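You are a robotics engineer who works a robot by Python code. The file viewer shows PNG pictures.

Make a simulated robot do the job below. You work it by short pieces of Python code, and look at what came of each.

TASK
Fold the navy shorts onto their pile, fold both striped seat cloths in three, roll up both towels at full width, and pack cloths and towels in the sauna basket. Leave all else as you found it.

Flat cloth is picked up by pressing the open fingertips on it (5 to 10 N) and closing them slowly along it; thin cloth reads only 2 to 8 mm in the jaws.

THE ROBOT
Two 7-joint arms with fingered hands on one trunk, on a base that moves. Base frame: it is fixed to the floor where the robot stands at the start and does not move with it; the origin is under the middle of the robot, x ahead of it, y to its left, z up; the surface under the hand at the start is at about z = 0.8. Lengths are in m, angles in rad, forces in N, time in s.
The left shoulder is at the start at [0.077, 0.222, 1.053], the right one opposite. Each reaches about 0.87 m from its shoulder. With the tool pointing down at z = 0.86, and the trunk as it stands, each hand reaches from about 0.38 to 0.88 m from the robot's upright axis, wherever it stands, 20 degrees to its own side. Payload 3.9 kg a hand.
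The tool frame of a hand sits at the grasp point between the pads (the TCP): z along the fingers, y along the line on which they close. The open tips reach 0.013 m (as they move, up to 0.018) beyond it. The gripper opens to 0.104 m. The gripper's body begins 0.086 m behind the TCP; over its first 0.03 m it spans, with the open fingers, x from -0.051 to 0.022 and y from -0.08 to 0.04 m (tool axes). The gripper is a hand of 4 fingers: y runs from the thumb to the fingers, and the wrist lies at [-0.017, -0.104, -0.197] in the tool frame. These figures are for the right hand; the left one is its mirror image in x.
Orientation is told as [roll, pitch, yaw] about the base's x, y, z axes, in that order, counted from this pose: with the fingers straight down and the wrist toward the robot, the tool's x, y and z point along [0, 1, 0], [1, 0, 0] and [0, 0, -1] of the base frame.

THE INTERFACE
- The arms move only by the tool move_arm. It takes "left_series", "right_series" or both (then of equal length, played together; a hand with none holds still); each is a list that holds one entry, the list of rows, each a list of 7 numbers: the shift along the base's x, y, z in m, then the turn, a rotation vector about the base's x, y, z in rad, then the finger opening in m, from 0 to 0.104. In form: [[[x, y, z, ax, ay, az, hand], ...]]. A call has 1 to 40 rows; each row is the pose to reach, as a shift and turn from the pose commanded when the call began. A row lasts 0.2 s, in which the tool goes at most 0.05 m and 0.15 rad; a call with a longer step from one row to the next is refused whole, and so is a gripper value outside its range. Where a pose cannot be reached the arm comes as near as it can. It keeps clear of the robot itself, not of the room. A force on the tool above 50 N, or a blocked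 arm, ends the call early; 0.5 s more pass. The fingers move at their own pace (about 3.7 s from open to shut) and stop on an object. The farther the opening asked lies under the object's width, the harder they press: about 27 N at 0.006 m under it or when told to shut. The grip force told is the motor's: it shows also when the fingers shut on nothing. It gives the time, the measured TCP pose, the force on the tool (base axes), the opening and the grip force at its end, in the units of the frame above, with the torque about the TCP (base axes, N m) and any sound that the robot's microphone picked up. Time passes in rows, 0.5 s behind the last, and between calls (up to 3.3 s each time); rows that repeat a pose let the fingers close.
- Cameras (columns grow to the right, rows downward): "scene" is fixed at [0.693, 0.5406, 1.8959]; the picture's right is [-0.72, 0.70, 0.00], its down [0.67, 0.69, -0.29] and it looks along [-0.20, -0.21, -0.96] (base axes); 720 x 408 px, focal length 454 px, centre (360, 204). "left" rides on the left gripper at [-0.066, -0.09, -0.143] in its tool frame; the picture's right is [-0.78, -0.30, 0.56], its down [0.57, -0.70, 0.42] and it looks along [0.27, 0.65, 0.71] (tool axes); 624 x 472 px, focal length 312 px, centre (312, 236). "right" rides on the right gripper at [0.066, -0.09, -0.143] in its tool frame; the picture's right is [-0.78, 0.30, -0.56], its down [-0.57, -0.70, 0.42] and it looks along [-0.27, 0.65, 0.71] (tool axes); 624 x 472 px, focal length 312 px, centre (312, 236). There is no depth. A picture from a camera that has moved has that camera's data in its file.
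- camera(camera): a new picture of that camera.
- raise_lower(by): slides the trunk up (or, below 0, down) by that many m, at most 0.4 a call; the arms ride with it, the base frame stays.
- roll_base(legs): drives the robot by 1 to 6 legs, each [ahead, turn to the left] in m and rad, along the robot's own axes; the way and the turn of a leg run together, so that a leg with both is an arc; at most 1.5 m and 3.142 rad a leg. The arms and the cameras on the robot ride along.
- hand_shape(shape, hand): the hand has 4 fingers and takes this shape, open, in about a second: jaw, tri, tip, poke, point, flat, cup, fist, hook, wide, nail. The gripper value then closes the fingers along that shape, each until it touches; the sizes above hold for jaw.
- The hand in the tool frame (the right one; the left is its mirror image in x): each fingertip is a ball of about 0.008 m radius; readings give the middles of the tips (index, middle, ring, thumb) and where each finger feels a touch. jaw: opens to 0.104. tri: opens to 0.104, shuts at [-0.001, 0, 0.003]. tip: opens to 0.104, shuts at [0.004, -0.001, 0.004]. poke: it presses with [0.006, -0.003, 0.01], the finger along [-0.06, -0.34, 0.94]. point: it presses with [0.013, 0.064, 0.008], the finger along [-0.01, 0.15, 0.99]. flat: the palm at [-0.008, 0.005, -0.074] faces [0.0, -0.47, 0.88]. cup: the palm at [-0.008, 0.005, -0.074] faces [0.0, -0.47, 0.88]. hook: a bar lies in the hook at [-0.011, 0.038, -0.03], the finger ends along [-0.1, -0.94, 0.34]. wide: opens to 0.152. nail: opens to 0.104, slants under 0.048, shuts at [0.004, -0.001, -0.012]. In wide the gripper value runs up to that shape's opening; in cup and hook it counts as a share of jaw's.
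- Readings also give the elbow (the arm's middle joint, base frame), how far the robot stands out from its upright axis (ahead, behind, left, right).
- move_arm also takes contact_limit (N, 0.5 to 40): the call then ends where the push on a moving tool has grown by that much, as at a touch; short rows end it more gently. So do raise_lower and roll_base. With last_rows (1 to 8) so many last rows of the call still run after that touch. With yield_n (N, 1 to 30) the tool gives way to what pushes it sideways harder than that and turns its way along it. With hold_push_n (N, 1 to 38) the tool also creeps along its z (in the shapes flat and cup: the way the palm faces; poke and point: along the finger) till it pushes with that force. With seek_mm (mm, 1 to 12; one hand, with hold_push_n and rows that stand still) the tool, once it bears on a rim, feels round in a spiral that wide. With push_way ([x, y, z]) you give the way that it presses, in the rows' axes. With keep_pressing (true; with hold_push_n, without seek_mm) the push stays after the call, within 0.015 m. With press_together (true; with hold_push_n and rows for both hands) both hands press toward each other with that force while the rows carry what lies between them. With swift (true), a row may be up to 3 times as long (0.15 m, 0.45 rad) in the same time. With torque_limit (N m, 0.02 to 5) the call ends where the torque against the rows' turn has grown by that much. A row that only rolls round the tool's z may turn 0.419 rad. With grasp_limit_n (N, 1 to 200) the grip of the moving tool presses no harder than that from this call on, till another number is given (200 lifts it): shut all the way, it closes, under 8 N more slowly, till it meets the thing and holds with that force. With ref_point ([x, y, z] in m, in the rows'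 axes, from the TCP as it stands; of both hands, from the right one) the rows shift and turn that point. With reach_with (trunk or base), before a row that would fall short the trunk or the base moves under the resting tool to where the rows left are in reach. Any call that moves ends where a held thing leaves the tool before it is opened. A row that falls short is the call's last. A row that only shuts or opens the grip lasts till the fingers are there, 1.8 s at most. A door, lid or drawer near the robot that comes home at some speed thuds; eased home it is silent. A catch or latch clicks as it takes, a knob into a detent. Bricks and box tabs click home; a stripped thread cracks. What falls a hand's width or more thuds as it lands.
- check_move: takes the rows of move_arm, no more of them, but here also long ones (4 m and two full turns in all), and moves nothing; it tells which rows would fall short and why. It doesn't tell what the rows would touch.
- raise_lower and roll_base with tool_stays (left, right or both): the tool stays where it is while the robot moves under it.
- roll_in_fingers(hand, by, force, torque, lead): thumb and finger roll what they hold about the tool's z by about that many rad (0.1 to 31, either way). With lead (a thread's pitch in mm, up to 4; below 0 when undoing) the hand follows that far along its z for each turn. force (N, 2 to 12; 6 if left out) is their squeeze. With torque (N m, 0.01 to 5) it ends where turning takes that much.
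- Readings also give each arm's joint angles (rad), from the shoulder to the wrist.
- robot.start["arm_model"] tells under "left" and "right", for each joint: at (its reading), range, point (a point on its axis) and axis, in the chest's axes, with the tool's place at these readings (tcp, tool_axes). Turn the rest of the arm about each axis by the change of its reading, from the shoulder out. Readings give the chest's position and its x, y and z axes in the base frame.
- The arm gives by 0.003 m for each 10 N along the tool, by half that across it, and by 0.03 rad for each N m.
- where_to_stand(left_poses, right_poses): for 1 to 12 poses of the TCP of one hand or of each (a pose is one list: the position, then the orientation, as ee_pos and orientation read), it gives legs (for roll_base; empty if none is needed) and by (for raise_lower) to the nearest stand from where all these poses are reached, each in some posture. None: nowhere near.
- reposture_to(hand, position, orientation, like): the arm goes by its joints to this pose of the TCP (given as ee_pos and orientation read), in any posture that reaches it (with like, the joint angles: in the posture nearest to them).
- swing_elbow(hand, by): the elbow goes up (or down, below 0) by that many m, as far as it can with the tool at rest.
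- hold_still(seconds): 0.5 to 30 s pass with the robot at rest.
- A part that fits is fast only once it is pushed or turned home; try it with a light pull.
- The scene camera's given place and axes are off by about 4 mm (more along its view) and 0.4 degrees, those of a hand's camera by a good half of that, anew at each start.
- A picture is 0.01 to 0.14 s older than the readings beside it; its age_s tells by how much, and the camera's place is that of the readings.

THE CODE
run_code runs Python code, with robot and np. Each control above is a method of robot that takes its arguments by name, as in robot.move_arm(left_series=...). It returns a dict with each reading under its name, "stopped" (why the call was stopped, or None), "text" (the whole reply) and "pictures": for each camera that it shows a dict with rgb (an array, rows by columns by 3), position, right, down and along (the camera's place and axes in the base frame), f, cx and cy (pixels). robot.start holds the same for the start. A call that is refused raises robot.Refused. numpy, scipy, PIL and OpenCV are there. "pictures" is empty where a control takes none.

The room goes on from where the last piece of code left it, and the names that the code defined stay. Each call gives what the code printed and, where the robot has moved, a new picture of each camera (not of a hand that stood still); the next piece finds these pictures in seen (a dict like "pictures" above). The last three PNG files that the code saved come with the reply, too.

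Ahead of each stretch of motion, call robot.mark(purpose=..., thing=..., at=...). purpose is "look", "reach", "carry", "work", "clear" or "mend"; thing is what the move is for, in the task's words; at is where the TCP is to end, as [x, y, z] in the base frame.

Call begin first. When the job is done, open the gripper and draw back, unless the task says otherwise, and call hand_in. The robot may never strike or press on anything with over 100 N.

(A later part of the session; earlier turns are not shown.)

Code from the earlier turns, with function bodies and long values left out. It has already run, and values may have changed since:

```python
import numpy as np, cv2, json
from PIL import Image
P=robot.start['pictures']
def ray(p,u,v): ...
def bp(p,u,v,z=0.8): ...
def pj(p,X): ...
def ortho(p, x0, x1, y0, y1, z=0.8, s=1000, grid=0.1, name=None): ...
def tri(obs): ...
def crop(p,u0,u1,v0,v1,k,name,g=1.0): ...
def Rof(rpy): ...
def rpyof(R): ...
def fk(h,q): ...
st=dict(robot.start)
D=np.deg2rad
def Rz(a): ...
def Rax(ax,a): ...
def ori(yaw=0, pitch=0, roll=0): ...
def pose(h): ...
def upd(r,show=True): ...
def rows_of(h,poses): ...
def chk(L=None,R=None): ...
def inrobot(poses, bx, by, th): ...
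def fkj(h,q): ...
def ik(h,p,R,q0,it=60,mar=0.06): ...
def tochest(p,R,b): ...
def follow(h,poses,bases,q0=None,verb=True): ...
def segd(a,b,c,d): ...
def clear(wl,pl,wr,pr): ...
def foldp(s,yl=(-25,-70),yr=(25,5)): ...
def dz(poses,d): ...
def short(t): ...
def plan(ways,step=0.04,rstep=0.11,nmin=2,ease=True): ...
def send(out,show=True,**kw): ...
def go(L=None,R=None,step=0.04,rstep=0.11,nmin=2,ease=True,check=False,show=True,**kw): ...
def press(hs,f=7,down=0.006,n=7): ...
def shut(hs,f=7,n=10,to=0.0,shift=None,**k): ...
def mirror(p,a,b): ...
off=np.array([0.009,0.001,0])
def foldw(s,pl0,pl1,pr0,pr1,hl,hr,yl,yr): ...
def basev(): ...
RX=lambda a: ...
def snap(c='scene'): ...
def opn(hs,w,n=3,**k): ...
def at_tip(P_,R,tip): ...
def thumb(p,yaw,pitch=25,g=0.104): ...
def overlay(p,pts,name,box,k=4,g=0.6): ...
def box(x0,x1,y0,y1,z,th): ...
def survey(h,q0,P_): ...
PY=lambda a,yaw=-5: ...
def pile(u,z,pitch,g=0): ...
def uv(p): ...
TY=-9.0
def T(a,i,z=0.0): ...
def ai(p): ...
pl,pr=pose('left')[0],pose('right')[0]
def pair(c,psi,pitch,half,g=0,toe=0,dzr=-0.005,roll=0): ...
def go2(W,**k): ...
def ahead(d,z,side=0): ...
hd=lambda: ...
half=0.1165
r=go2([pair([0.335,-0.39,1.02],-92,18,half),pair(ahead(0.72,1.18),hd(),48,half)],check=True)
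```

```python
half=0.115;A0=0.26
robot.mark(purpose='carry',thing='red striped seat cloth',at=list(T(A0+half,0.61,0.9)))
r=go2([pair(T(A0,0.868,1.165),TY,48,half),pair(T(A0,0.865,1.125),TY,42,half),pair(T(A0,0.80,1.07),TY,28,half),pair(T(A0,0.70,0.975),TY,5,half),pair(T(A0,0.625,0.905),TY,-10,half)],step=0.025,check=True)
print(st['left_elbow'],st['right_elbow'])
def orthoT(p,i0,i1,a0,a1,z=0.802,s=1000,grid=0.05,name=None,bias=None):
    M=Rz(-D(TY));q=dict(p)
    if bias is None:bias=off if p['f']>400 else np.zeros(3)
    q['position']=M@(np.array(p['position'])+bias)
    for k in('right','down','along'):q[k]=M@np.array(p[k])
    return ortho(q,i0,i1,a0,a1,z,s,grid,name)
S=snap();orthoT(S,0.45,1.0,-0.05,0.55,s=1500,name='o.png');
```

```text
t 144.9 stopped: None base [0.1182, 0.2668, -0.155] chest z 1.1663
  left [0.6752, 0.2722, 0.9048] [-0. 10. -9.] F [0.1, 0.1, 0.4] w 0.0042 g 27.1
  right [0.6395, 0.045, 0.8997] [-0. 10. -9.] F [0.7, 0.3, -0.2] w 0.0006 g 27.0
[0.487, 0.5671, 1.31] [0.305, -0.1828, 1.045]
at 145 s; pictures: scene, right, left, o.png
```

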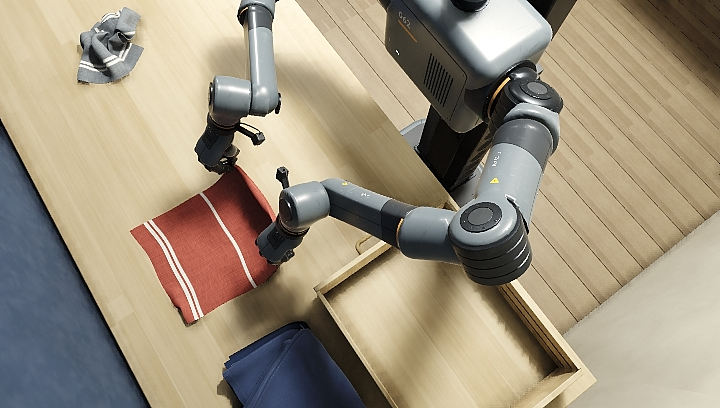

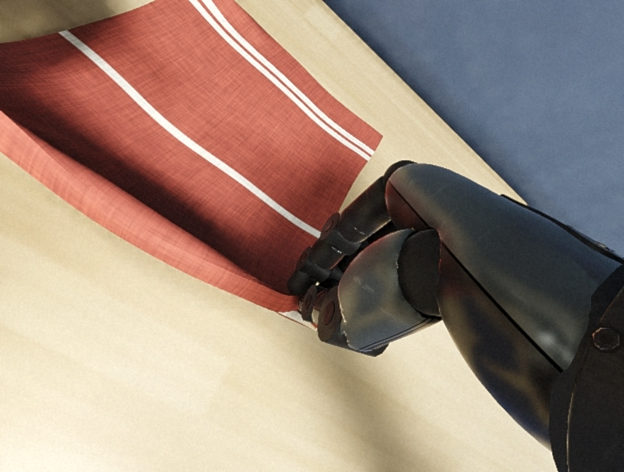

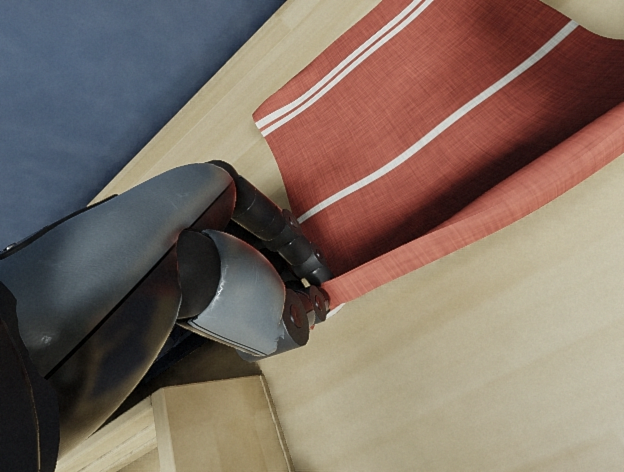

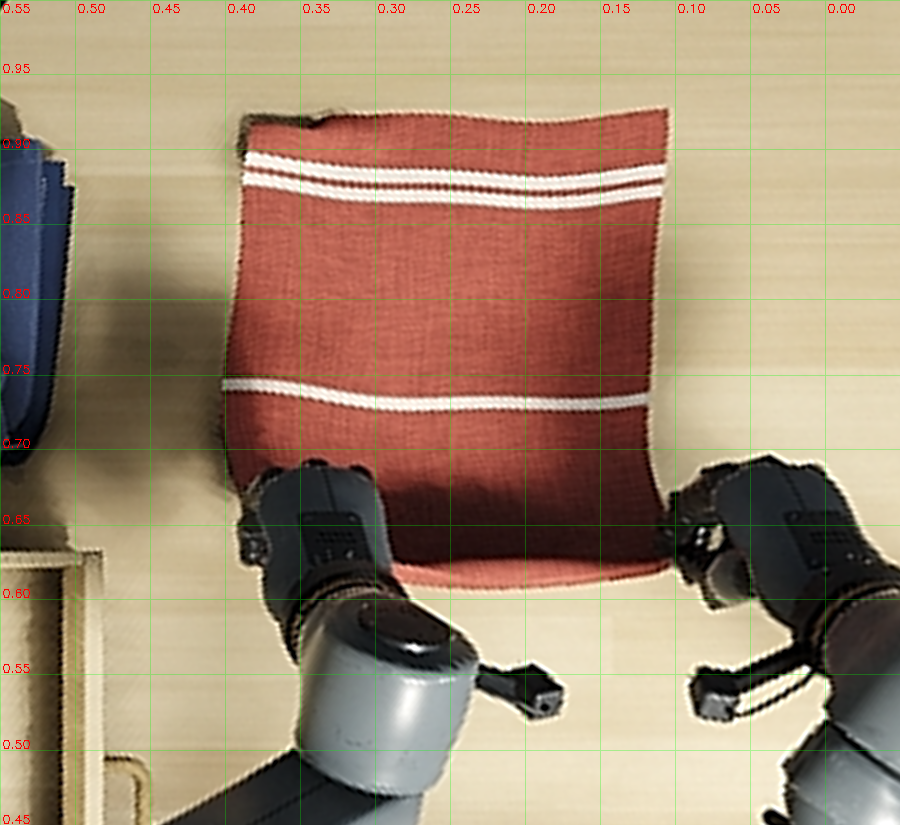

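```python
r=go2([pair(T(A0,0.57,0.865),TY,-10,half),pair(T(A0,0.522,0.85),TY,-10,half)],step=0.025,check=True)
print(st['left_elbow'],st['right_elbow'])
S=snap();orthoT(S,0.4,0.95,-0.05,0.55,s=1500,name='o.png');
for p in(-40,-50,-60):
    print(p);go2([pair(T(A0,0.57,0.885),TY,p*0.5,half),pair(T(A0,0.63,0.872),TY,p*0.85,half),pair(T(A0,0.668,0.835),TY,p,half)],check='only')
```

```text
t 146.7 stopped: None base [0.1182, 0.2668, -0.155] chest z 1.1658
  left [0.5743, 0.2894, 0.8505] [-0. 10. -9.] F [-0.1, -0.1, 0.5] w 0.0042 g 27.2
  right [0.5381, 0.0623, 0.8457] [ 0. 10. -9.] F [0.4, 0.5, -0.6] w 0.0006 g 27.1
[0.489, 0.591, 1.28] [0.235, -0.2041, 1.0239]
-40
CHECK 6 every row is in reach
-50
CHECK 8 every row is in reach
-60
CHECK 10 left hand would fall short: row 10 (row 10: the arm is stretched; short by 0.006 m and 0.017 rad; the last pose is in reach with the trunk moved by -0.05 m; with reach_with the robot looks for a place from which the rows are in reach)
at 147 s; pictures: scene, right, left, o.png
```

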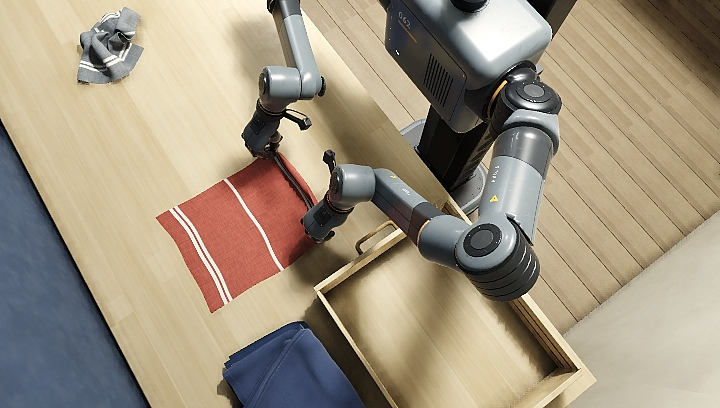

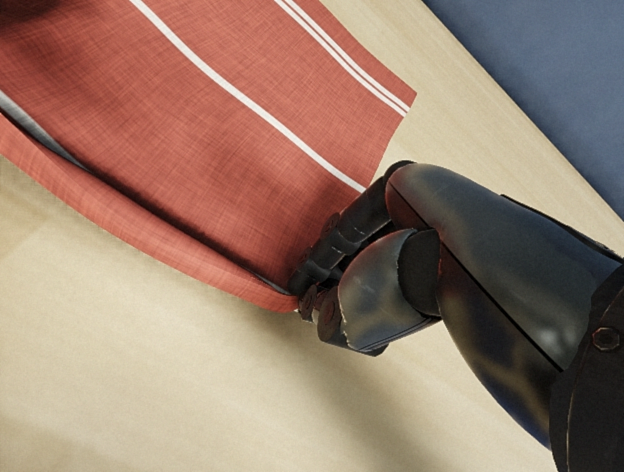

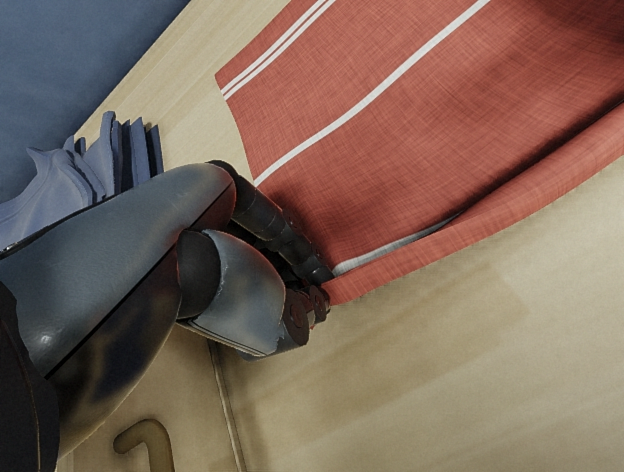

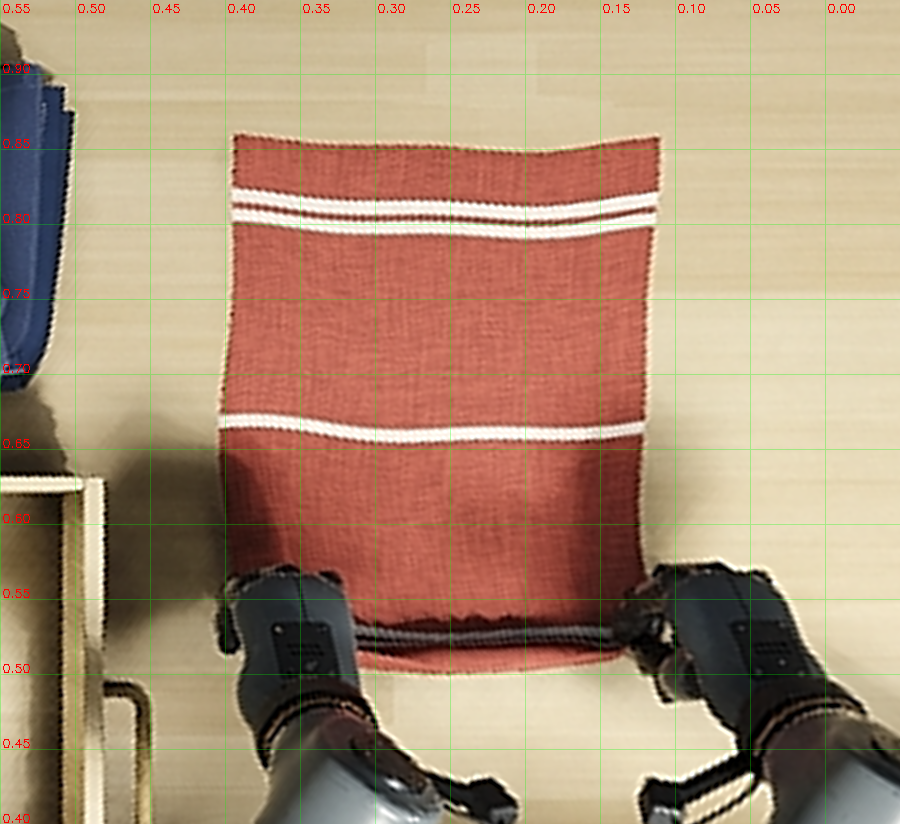

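```python
robot.mark(purpose='work',thing='red striped seat cloth',at=list(T(A0+half,0.67,0.833)))
r=go2([pair(T(A0,0.565,0.884),TY,-25,half),pair(T(A0,0.63,0.874),TY,-44,half),pair(T(A0,0.67,0.835),TY,-52,half)],step=0.02,check=True)
S=snap();orthoT(S,0.4,0.95,-0.05,0.55,s=1500,name='o1.png');
robot.mark(purpose='clear',thing='red striped seat cloth',at=list(T(A0+half,0.67,0.87)))
opn(['left','right'],0.026)
r=go2([pair(T(A0,0.685,0.862),TY,-35,half,0.03),pair(T(A0,0.67,0.875),TY,0,half,0.03)],step=0.02,check=True)
S=snap();orthoT(S,0.4,0.95,-0.05,0.55,s=1500,name='o.png');
```

```text
t 149.5 stopped: None base [0.1182, 0.2668, -0.155] chest z 1.166
  left [0.7207, 0.2658, 0.835] [-0. 52. -9.] F [0.3, 0.7, 1.7] w 0.004 g 27.2
  right [0.6846, 0.0392, 0.8301] [-0. 52. -9.] F [0.5, 0.1, -0.3] w 0.0006 g 26.9
t 153.4 stopped: None base [0.1182, 0.2668, -0.155] chest z 1.1671
  left [0.7212, 0.2657, 0.8741] [ 0.  0. -9.] F [0.0, -0.1, 0.1] w 0.03 g 0.2
  right [0.6855, 0.0384, 0.8688] [ 0.  0. -9.] F [0.6, 0.3, -0.1] w 0.0298 g 0.0
at 153 s; pictures: scene, right, left, o1.png, o.png
```

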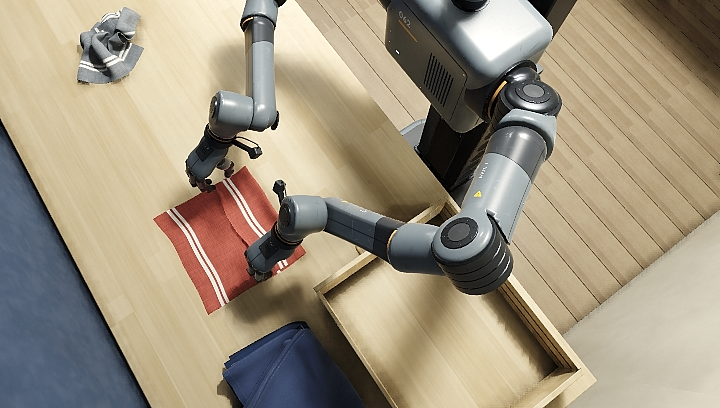

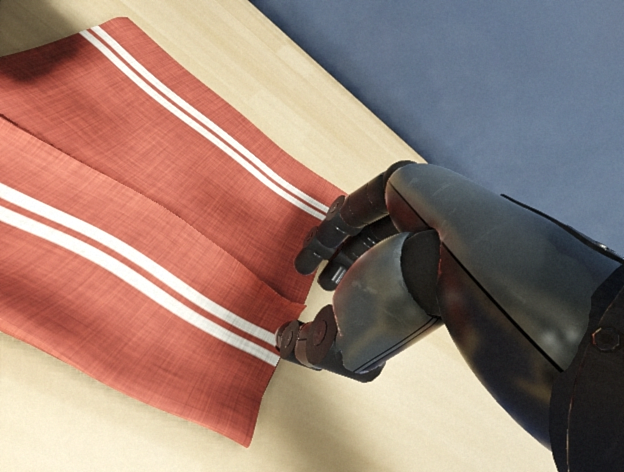

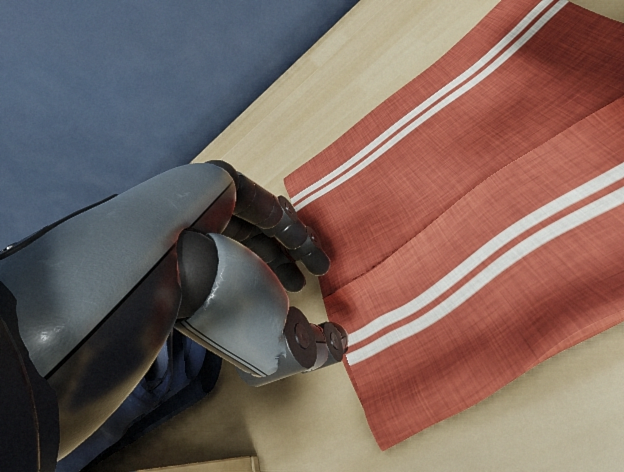

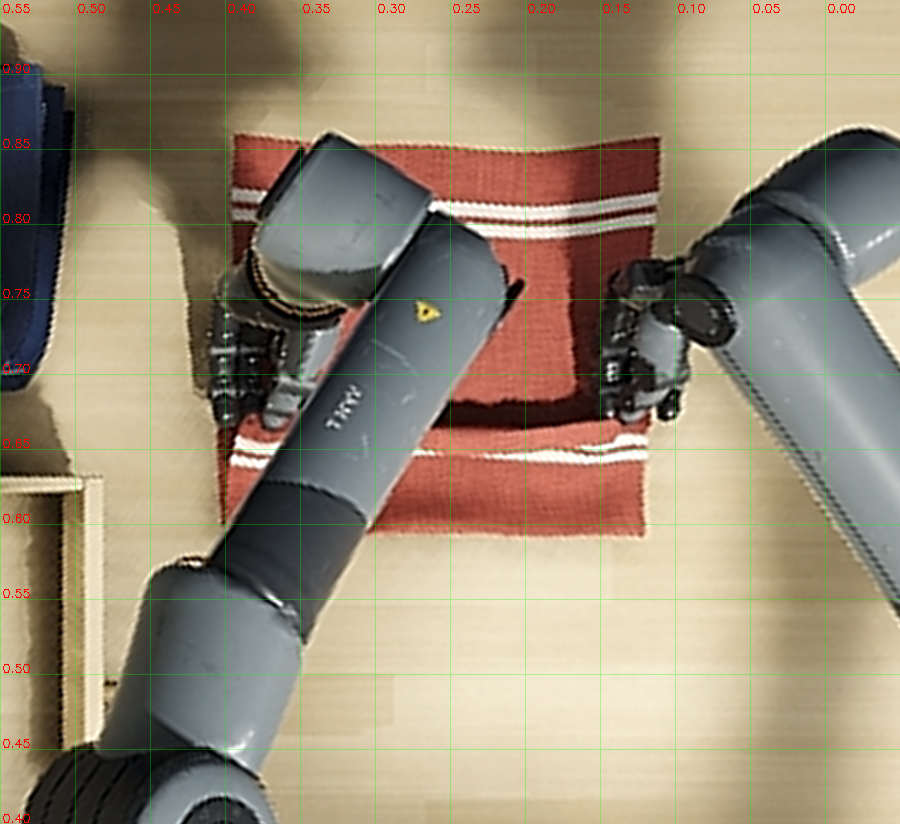

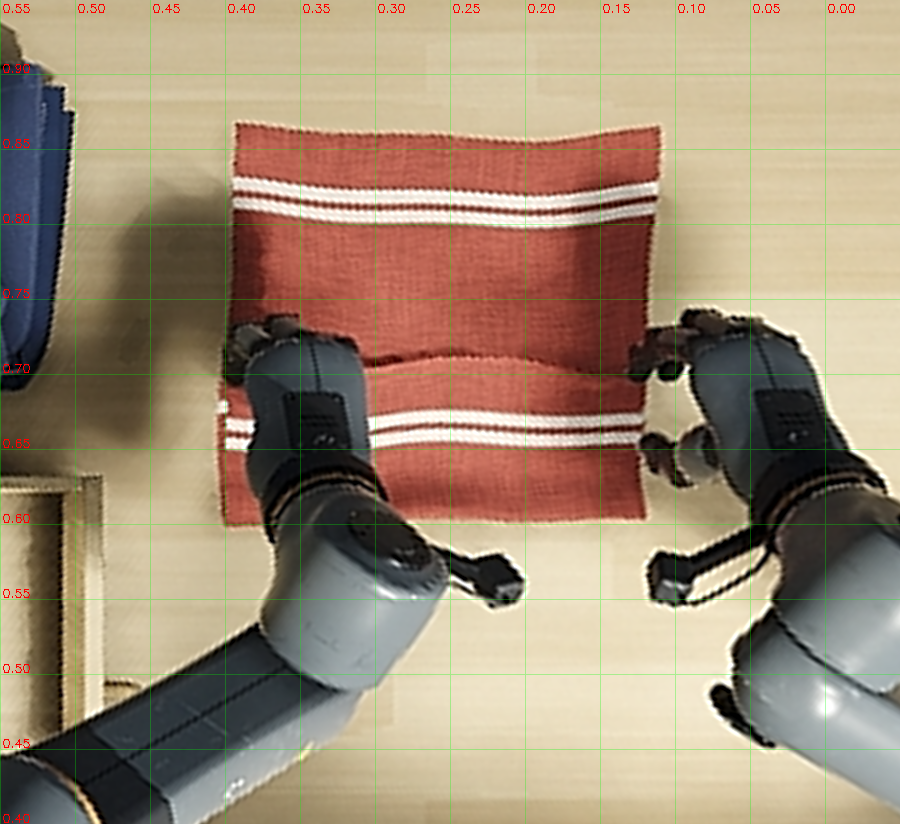

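```python
A0=0.2525;half=0.1195
robot.mark(purpose='reach',thing='red striped seat cloth',at=list(T(A0+half,0.836,0.815)))
r=go2([pair(T(A0,0.80,0.865),TY,0,half,0.03),pair(T(A0,0.836,0.829),TY,0,half,0.03)],step=0.035,check=True)
if r:
    press(['left','right'],f=7,down=0.007,n=6)
    shut(['left','right'],f=7,n=4)
    robot.mark(purpose='work',thing='red striped seat cloth',at=list(T(A0+half,0.645,0.838)))
    half=0.1185
    r=go2([pair(T(A0+0.002,0.815,0.855),TY,8,half),pair(T(A0+0.004,0.765,0.888),TY,22,half)],step=0.02,check=True)
    S=snap();orthoT(S,0.4,0.95,-0.05,0.55,s=1500,name='o.png');
```

```text
t 155.2 stopped: None base [0.1182, 0.2668, -0.155] chest z 1.1655
  left [0.8834, 0.2373, 0.8296] [-0.  0. -9.] F [-0.4, -0.3, 0.2] w 0.03 g 0.1
  right [0.8456, 0.0013, 0.8244] [ 0.  0. -9.] F [0.3, 0.1, -0.5] w 0.0298 g 0.1
t 156.7 stopped: None base [0.1182, 0.2668, -0.156] chest z 1.1656
  left [0.8845, 0.2365, 0.8195] [-0. -1. -9.] F [0.4, -1.1, 6.4] w 0.0309 g 0.0
  right [0.8455, 0.0015, 0.8108] [ 0. -0. -9.] F [0.2, 0.1, 6.9] w 0.0309 g 0.1
t 157.8 stopped: stopped in row 2 (left hand): the held thing left the tool; the commanded pose is now the measured one base [0.1182, 0.2668, -0.155] chest z 1.1656
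  left [0.8855, 0.237, 0.8175] [-0. -1. -9.] F [0.5, -0.8, 2.7] w 0.0107 g 27.1
  right [0.8467, 0.0015, 0.8091] [ 0. -0. -9.] F [0.5, 0.5, 2.2] w 0.0143 g 26.7
t 160.2 stopped: None base [0.1182, 0.2668, -0.155] chest z 1.1659
  left [0.8142, 0.2515, 0.8863] [  0. -22.  -9.] F [-0.2, -0.8, -0.7] w 0.0 g 3.0
  right [0.7777, 0.016, 0.8815] [ -0. -22.  -9.] F [0.7, 0.3, 0.0] w 0.0027 g 26.7
at 161 s; pictures: scene, right, left, o.png
```

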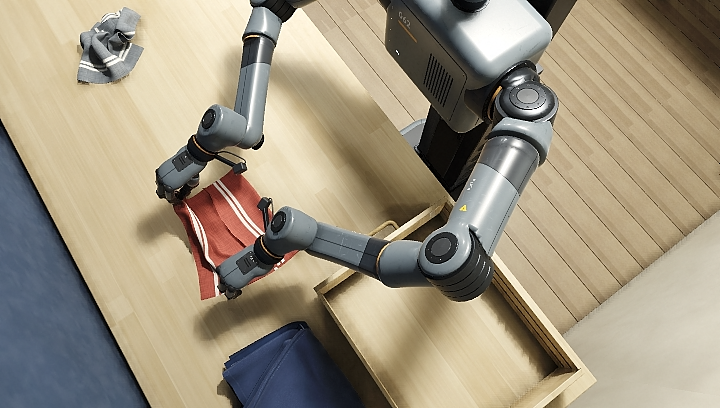

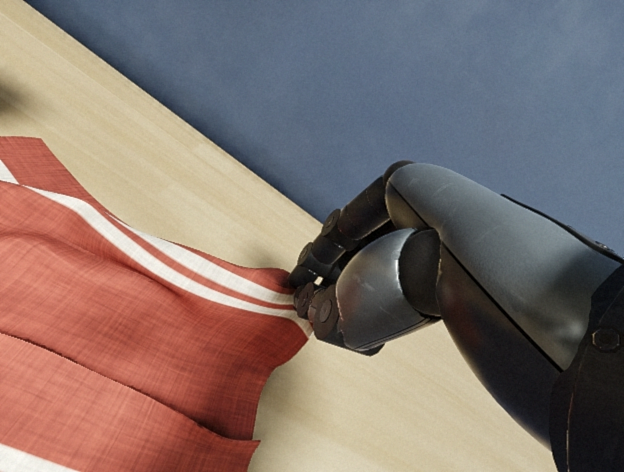

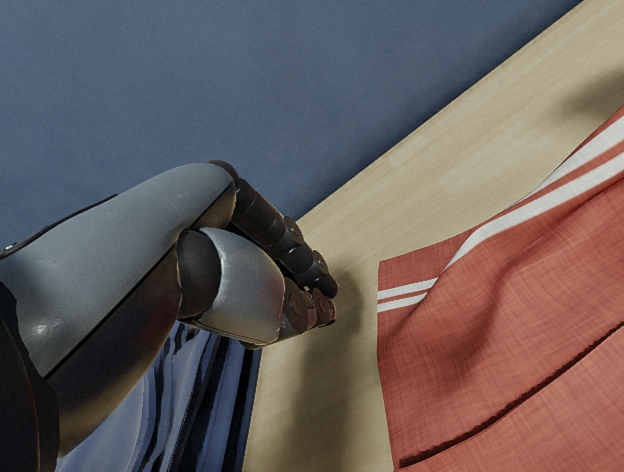

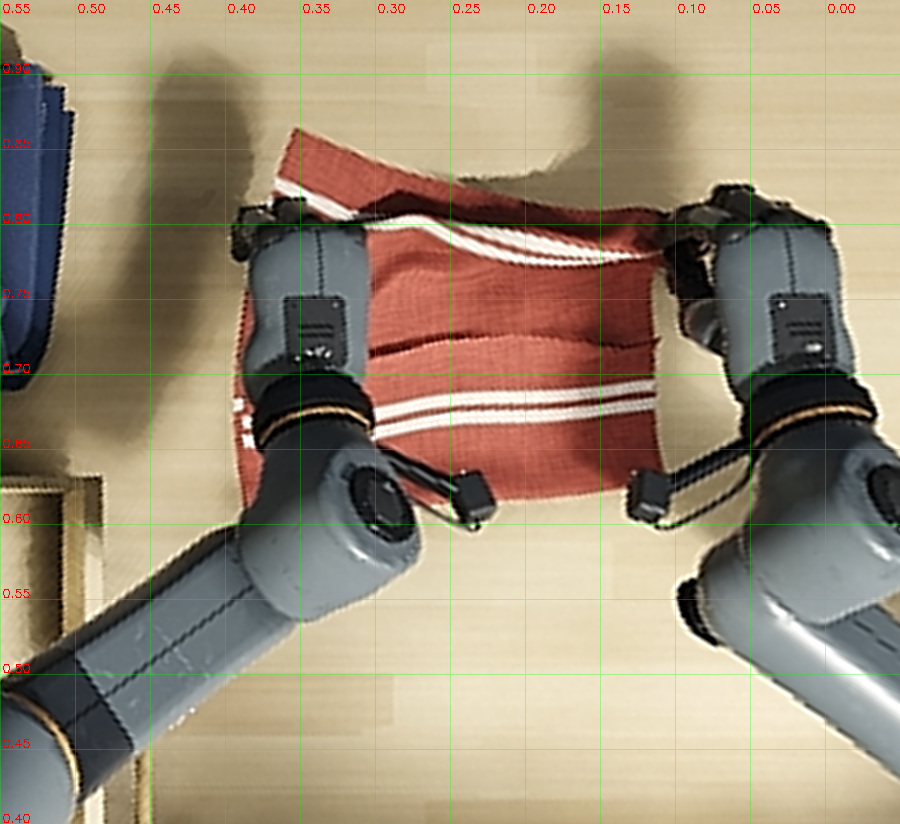

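```python
Ll=seen['left']
for u,v in[(380,261),(470,230),(377,330),(395,470)]:print(ai(bp(Ll,u,v,0.803)))
orthoT(Ll,0.65,0.95,0.1,0.5,s=2200,name='o.png');
```

```text
[0.351 0.872 0.803]
[0.274 0.84  0.803]
[0.376 0.8   0.803]
[0.392 0.709 0.803]
at 161 s; pictures: o.png
```

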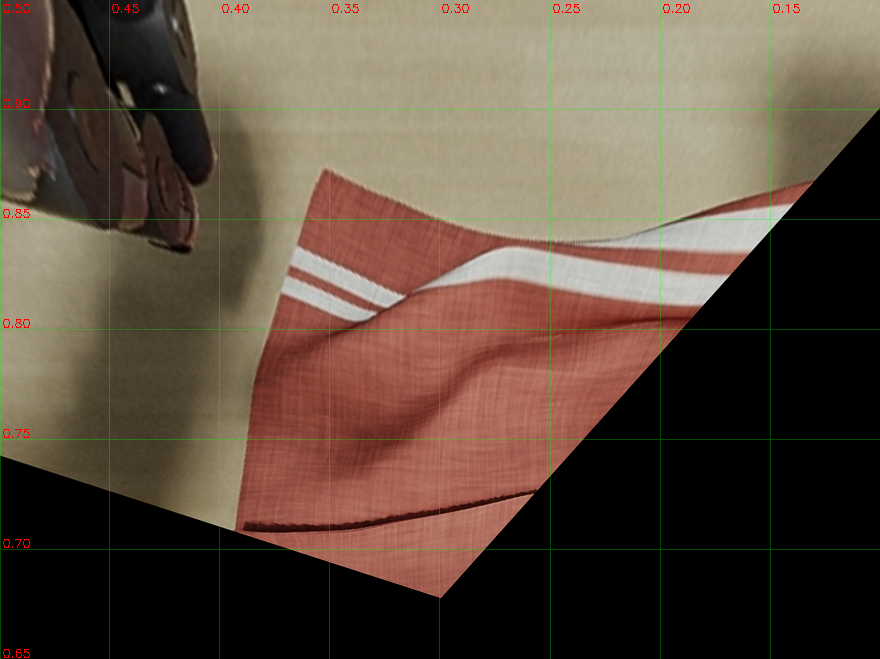

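```python
def pinch(hs,f=7,down=0.007,n=4):
    press(hs,f=f,down=down,n=6)
    r=shut(hs,f=f,n=n)
    if r['stopped']:
        r=shut(hs,f=f,n=1)
    return all(st[h+'_gripper_width']>0.001 and st[h+'_grip_force']>15 for h in hs)
robot.mark(purpose='mend',thing='red striped seat cloth',at=list(T(0.342,0.829,0.817)))
r=go(L=[(T(0.35,0.815,0.87),ori(TY-15,5),0.034),(T(0.342,0.829,0.845),ori(TY-21),0.034),(T(0.342,0.829,0.83),ori(TY-21),0.034)],step=0.02,check=True)
if r and pinch(['left']):
    r=go(L=[(T(0.355,0.812,0.852),ori(TY-12,8),0),(T(0.376,0.76,0.886),ori(TY,22),0)],step=0.02)
    S=snap();orthoT(S,0.4,0.95,-0.05,0.55,s=1500,name='o.png');
```

```text
t 163.1 stopped: None base [0.1182, 0.2668, -0.155] chest z 1.1651
  left [0.8715, 0.2084, 0.8305] [ -0.  -0. -30.] F [-0.1, 0.1, 0.2] w 0.0311 g 0.1
  right [0.7777, 0.0164, 0.8817] [ -0. -22.  -9.] F [0.7, 0.1, 0.0] w 0.0027 g 26.8
t 164.5 stopped: None base [0.1182, 0.2668, -0.155] chest z 1.165
  left [0.8725, 0.2077, 0.8197] [ -0.  -1. -30.] F [-0.5, 0.1, 7.5] w 0.0328 g 0.2
  right [0.7771, 0.0166, 0.8822] [ -0. -22.  -9.] F [0.9, 0.2, -0.3] w 0.0027 g 26.9
t 166.7 stopped: None base [0.1182, 0.2668, -0.155] chest z 1.165
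  left [0.8733, 0.2076, 0.8184] [ -0.  -1. -30.] F [-0.8, 0.3, 7.5] w 0.0101 g 27.5
  right [0.7771, 0.0167, 0.8823] [ -0. -22.  -9.] F [0.8, 0.6, -0.5] w 0.0027 g 27.0
t 169.3 stopped: None base [0.1182, 0.2668, -0.155] chest z 1.1651
  left [0.8078, 0.2539, 0.8813] [  0. -21.  -9.] F [-0.4, -2.5, -1.0] w 0.0029 g 27.2
  right [0.778, 0.017, 0.8815] [  0. -22.  -9.] F [0.9, 1.9, 0.1] w 0.0027 g 27.2
at 169 s; pictures: scene, left, o.png
```

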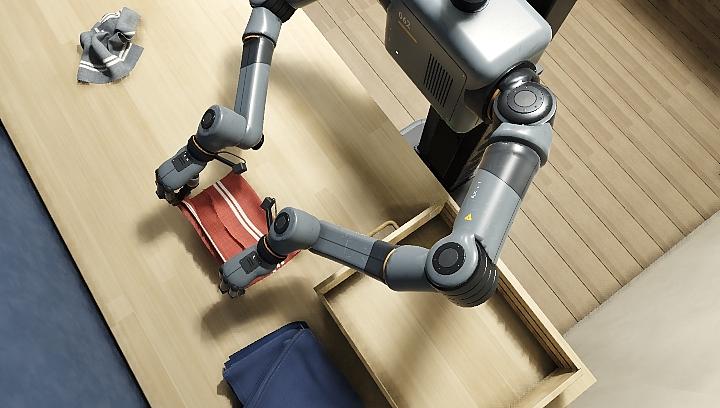

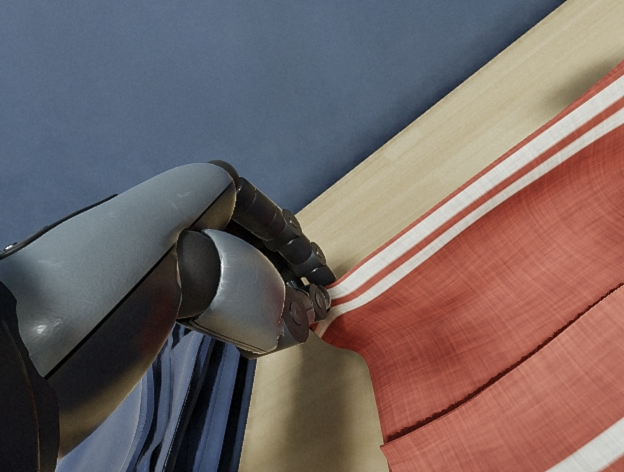

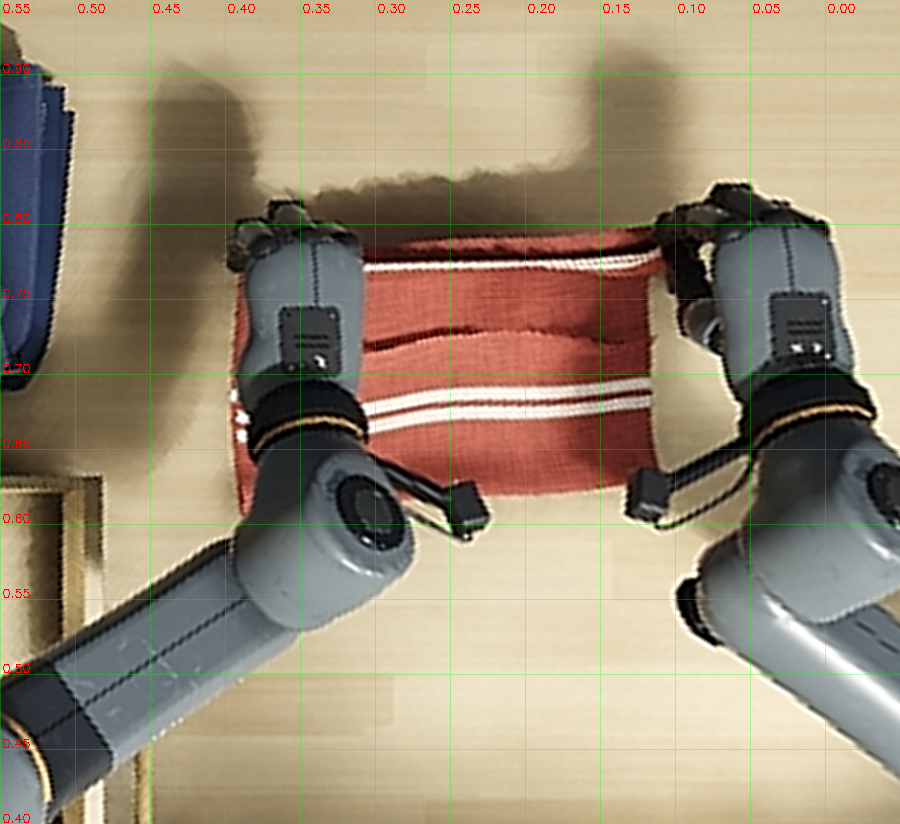

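```python
robot.mark(purpose='work',thing='red striped seat cloth',at=list(T(0.366,0.655,0.838)))
half=0.116;ps=TY+3.5
r=go2([pair(T(0.252,0.705,0.876),ps-1,33,half),pair(T(0.25,0.662,0.838),ps,40,half)],step=0.02,check=True)
S=snap();orthoT(S,0.4,0.95,-0.05,0.55,s=1500,name='o1.png');
robot.mark(purpose='clear',thing='red striped seat cloth',at=list(T(0.366,0.6,0.92)))
opn(['left','right'],0.026)
r=go2([pair(T(0.25,0.645,0.865),ps,30,half,0.03),pair(T(0.25,0.56,0.93),ps,10,half+0.01,0.05)],step=0.03,check=True)
S=snap();orthoT(S,0.4,0.95,-0.05,0.55,s=1500,name='o.png');print(st['left_elbow'],st['right_elbow'])
```

```text
t 171.5 stopped: stopped in row 7 (left hand): the arm was blocked (forearm on something outside); the commanded pose is now the measured one base [0.1183, 0.2668, -0.156] chest z 1.1654
  left [0.7064, 0.2557, 0.8449] [ -1. -41.  -5.] F [-0.4, -1.5, -1.6] w 0.0017 g 27.3
  right [0.6815, 0.0283, 0.8328] [  0. -40.  -6.] F [0.7, 0.5, -0.7] w 0.0027 g 26.7
t 174.8 stopped: None base [0.1183, 0.2668, -0.158] chest z 1.1685
  left [0.6041, 0.2846, 0.9304] [ -0. -10.  -6.] F [-0.2, -0.4, -0.3] w 0.0481 g 0.0
  right [0.5804, 0.0347, 0.925] [  0. -10.  -5.] F [0.5, 0.5, -0.4] w 0.0493 g 0.2
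[0.473, 0.6422, 1.2309] [0.2071, -0.2212, 1.0479]
at 175 s; hardest press of base, trunk or arm so far: 42 N; pictures: scene, right, left, o1.png, o.png
```

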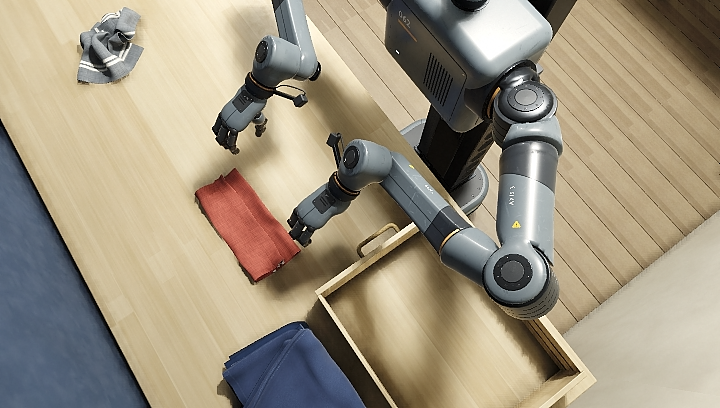

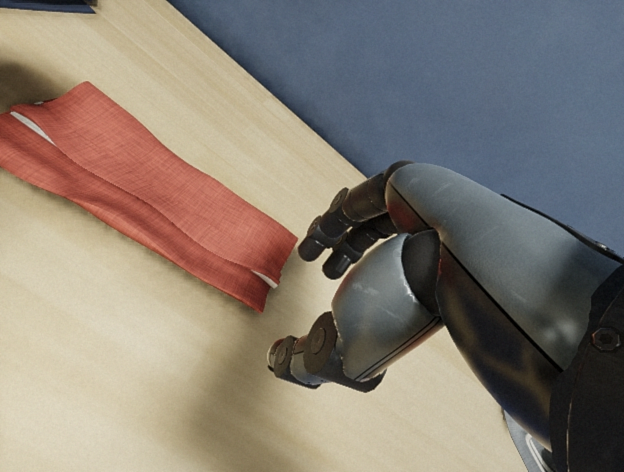

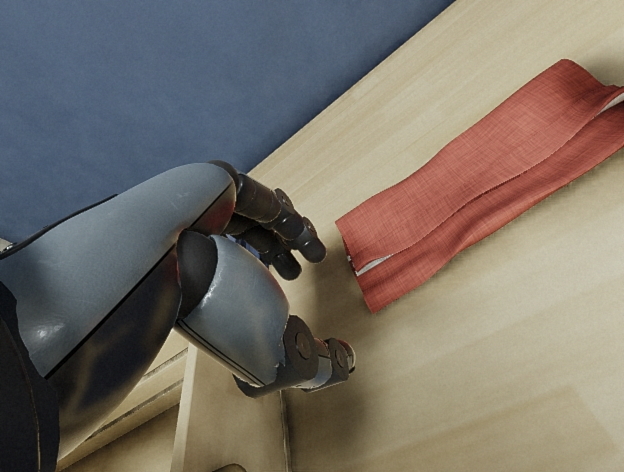

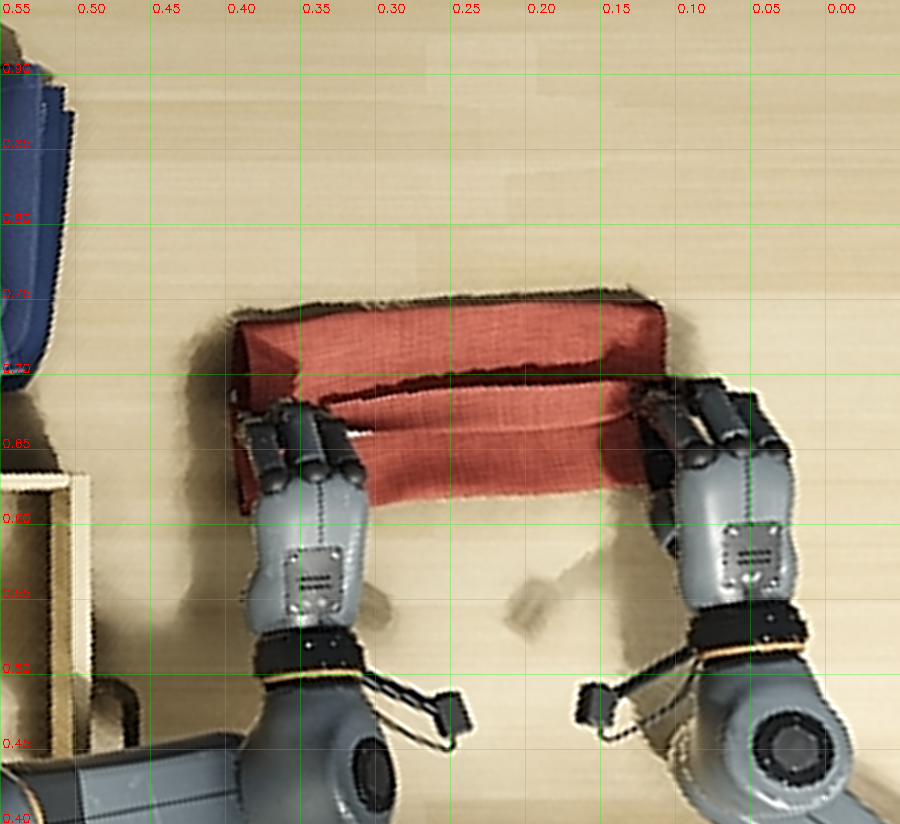

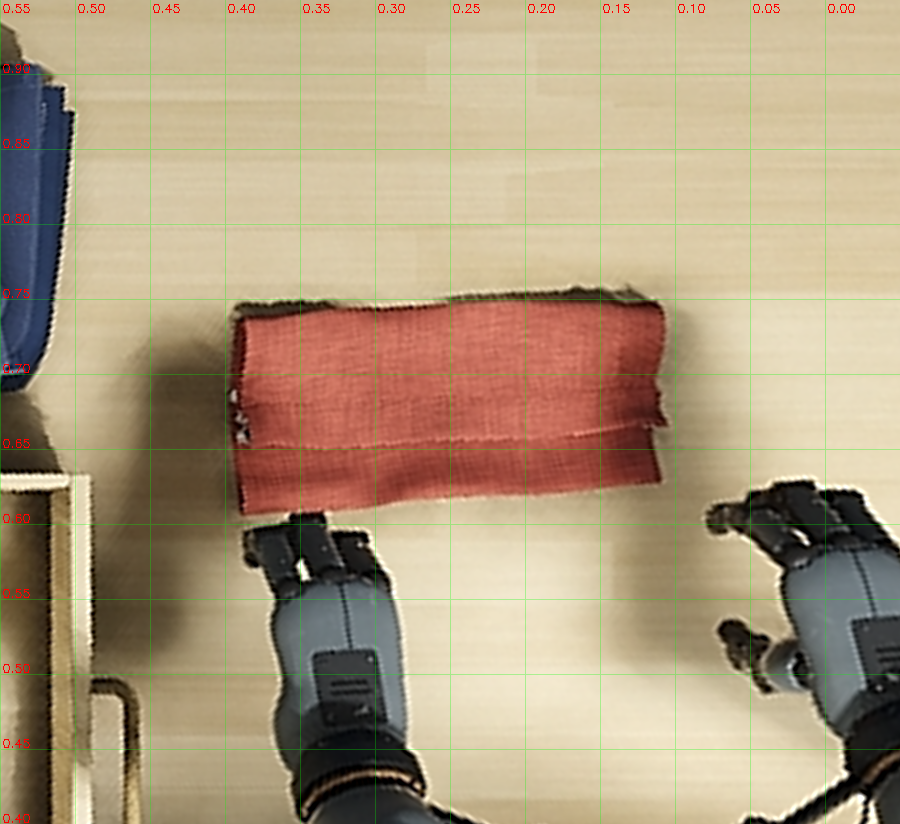

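```python
Rr,Ll=seen['right'],seen['left']
crop(Rr,0,320,60,330,4,'a.png',0.8);crop(Ll,320,624,40,330,4,'b.png',0.7)
print('basket',ai(bp(seen['scene'],315.5,291,0.915)+off),ai(bp(seen['scene'],581,370,0.915)+off),'was',ai(bp(P['scene'],314,288,0.915)+off),ai(bp(P['scene'],581,370,0.915)+off))
```

```text
basket [0.508 0.629 0.915] [0.951 0.275 0.915] was [0.501 0.628 0.915] [0.951 0.275 0.915]
at 175 s; hardest press of base, trunk or arm so far: 42 N; pictures: a.png, b.png
```

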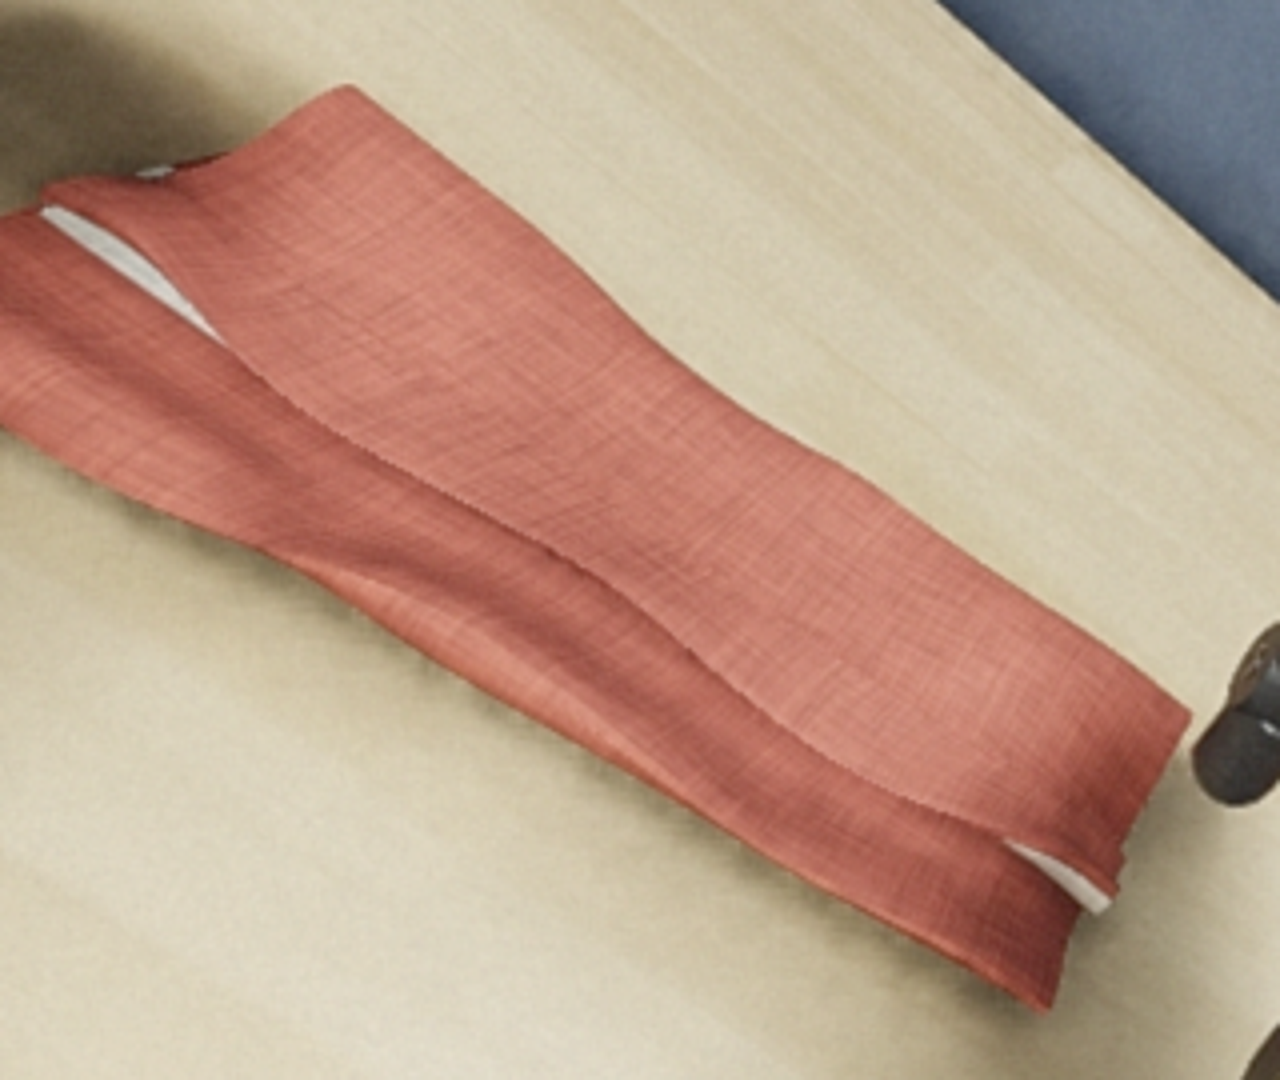

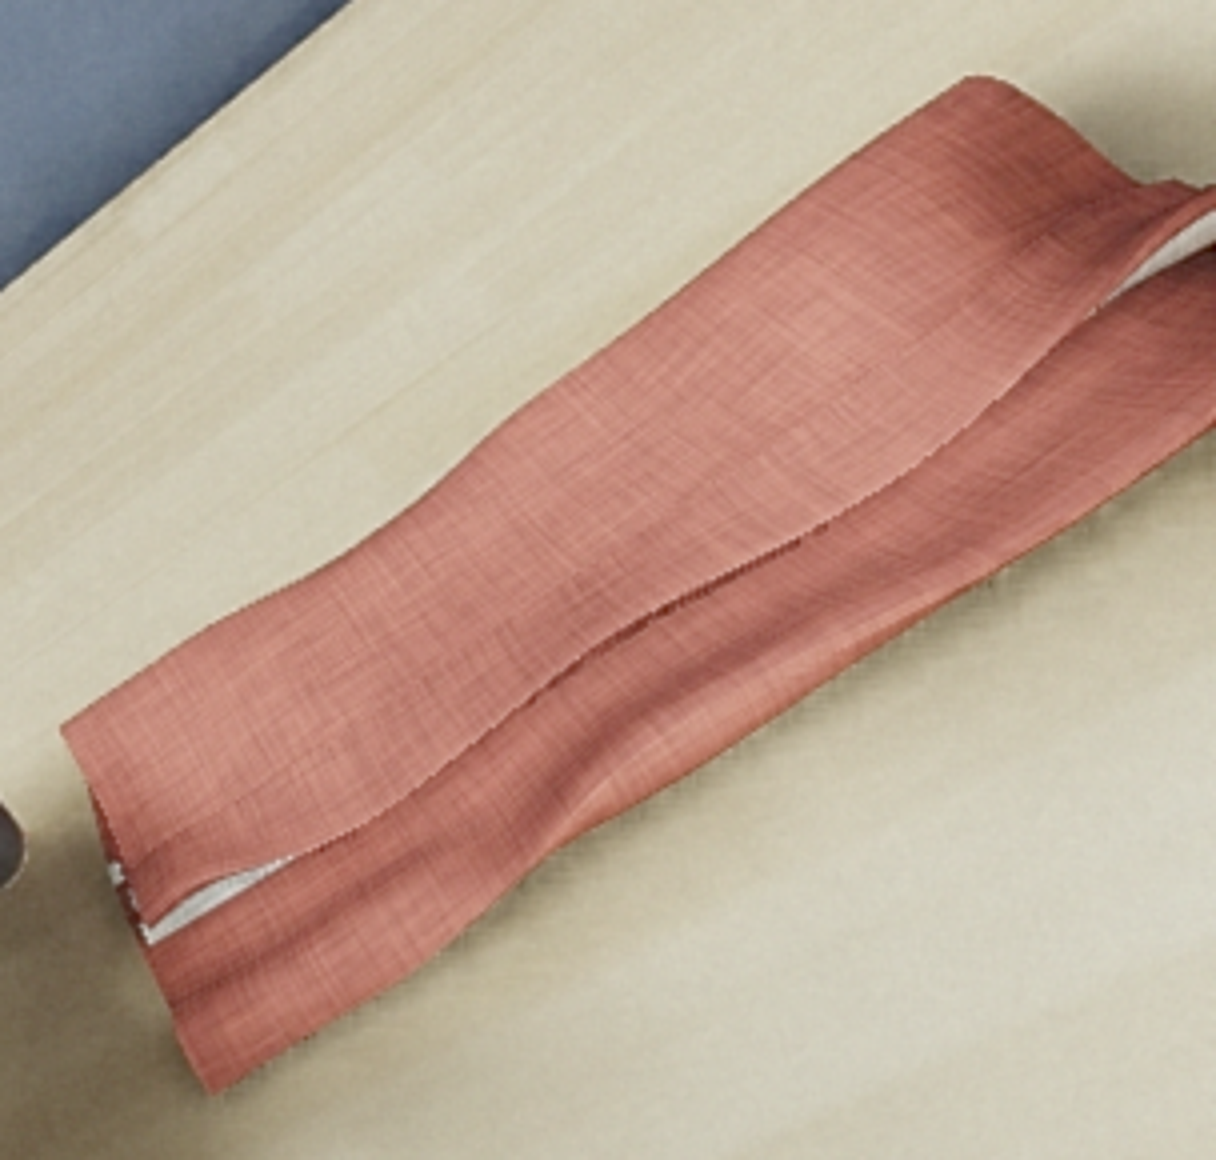

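```python
ims=[]
for p in(Ll,Rr):
    im=orthoT(p,0.58,0.78,0.08,0.42,z=0.808,s=3500,grid=0).astype(float)
    g=im.mean(2);hp=g-cv2.GaussianBlur(g,(0,0),25);hp=cv2.GaussianBlur(hp,(0,0),sigmaX=10,sigmaY=1.5)
    o=np.clip(128+hp*14,0,255).astype(np.uint8);o=np.dstack([o]*3).copy()
    for i in np.arange(0.6,0.78,0.02):
        y=int((0.78-i)*3500);cv2.line(o,(0,y),(60,y),(255,0,0),1);cv2.putText(o,'%.2f'%i,(2,y-2),0,0.5,(255,0,0),1)
    for a in np.arange(0.1,0.42,0.05):
        x=int((0.42-a)*3500);cv2.line(o,(x,0),(x,30),(255,0,0),1);cv2.putText(o,'%.2f'%a,(x+2,14),0,0.5,(255,0,0),1)
    ims.append(o)
Image.fromarray(np.vstack(ims)).save('a.png')
```

```text
at 175 s; hardest press of base, trunk or arm so far: 42 N; pictures: a.png
```

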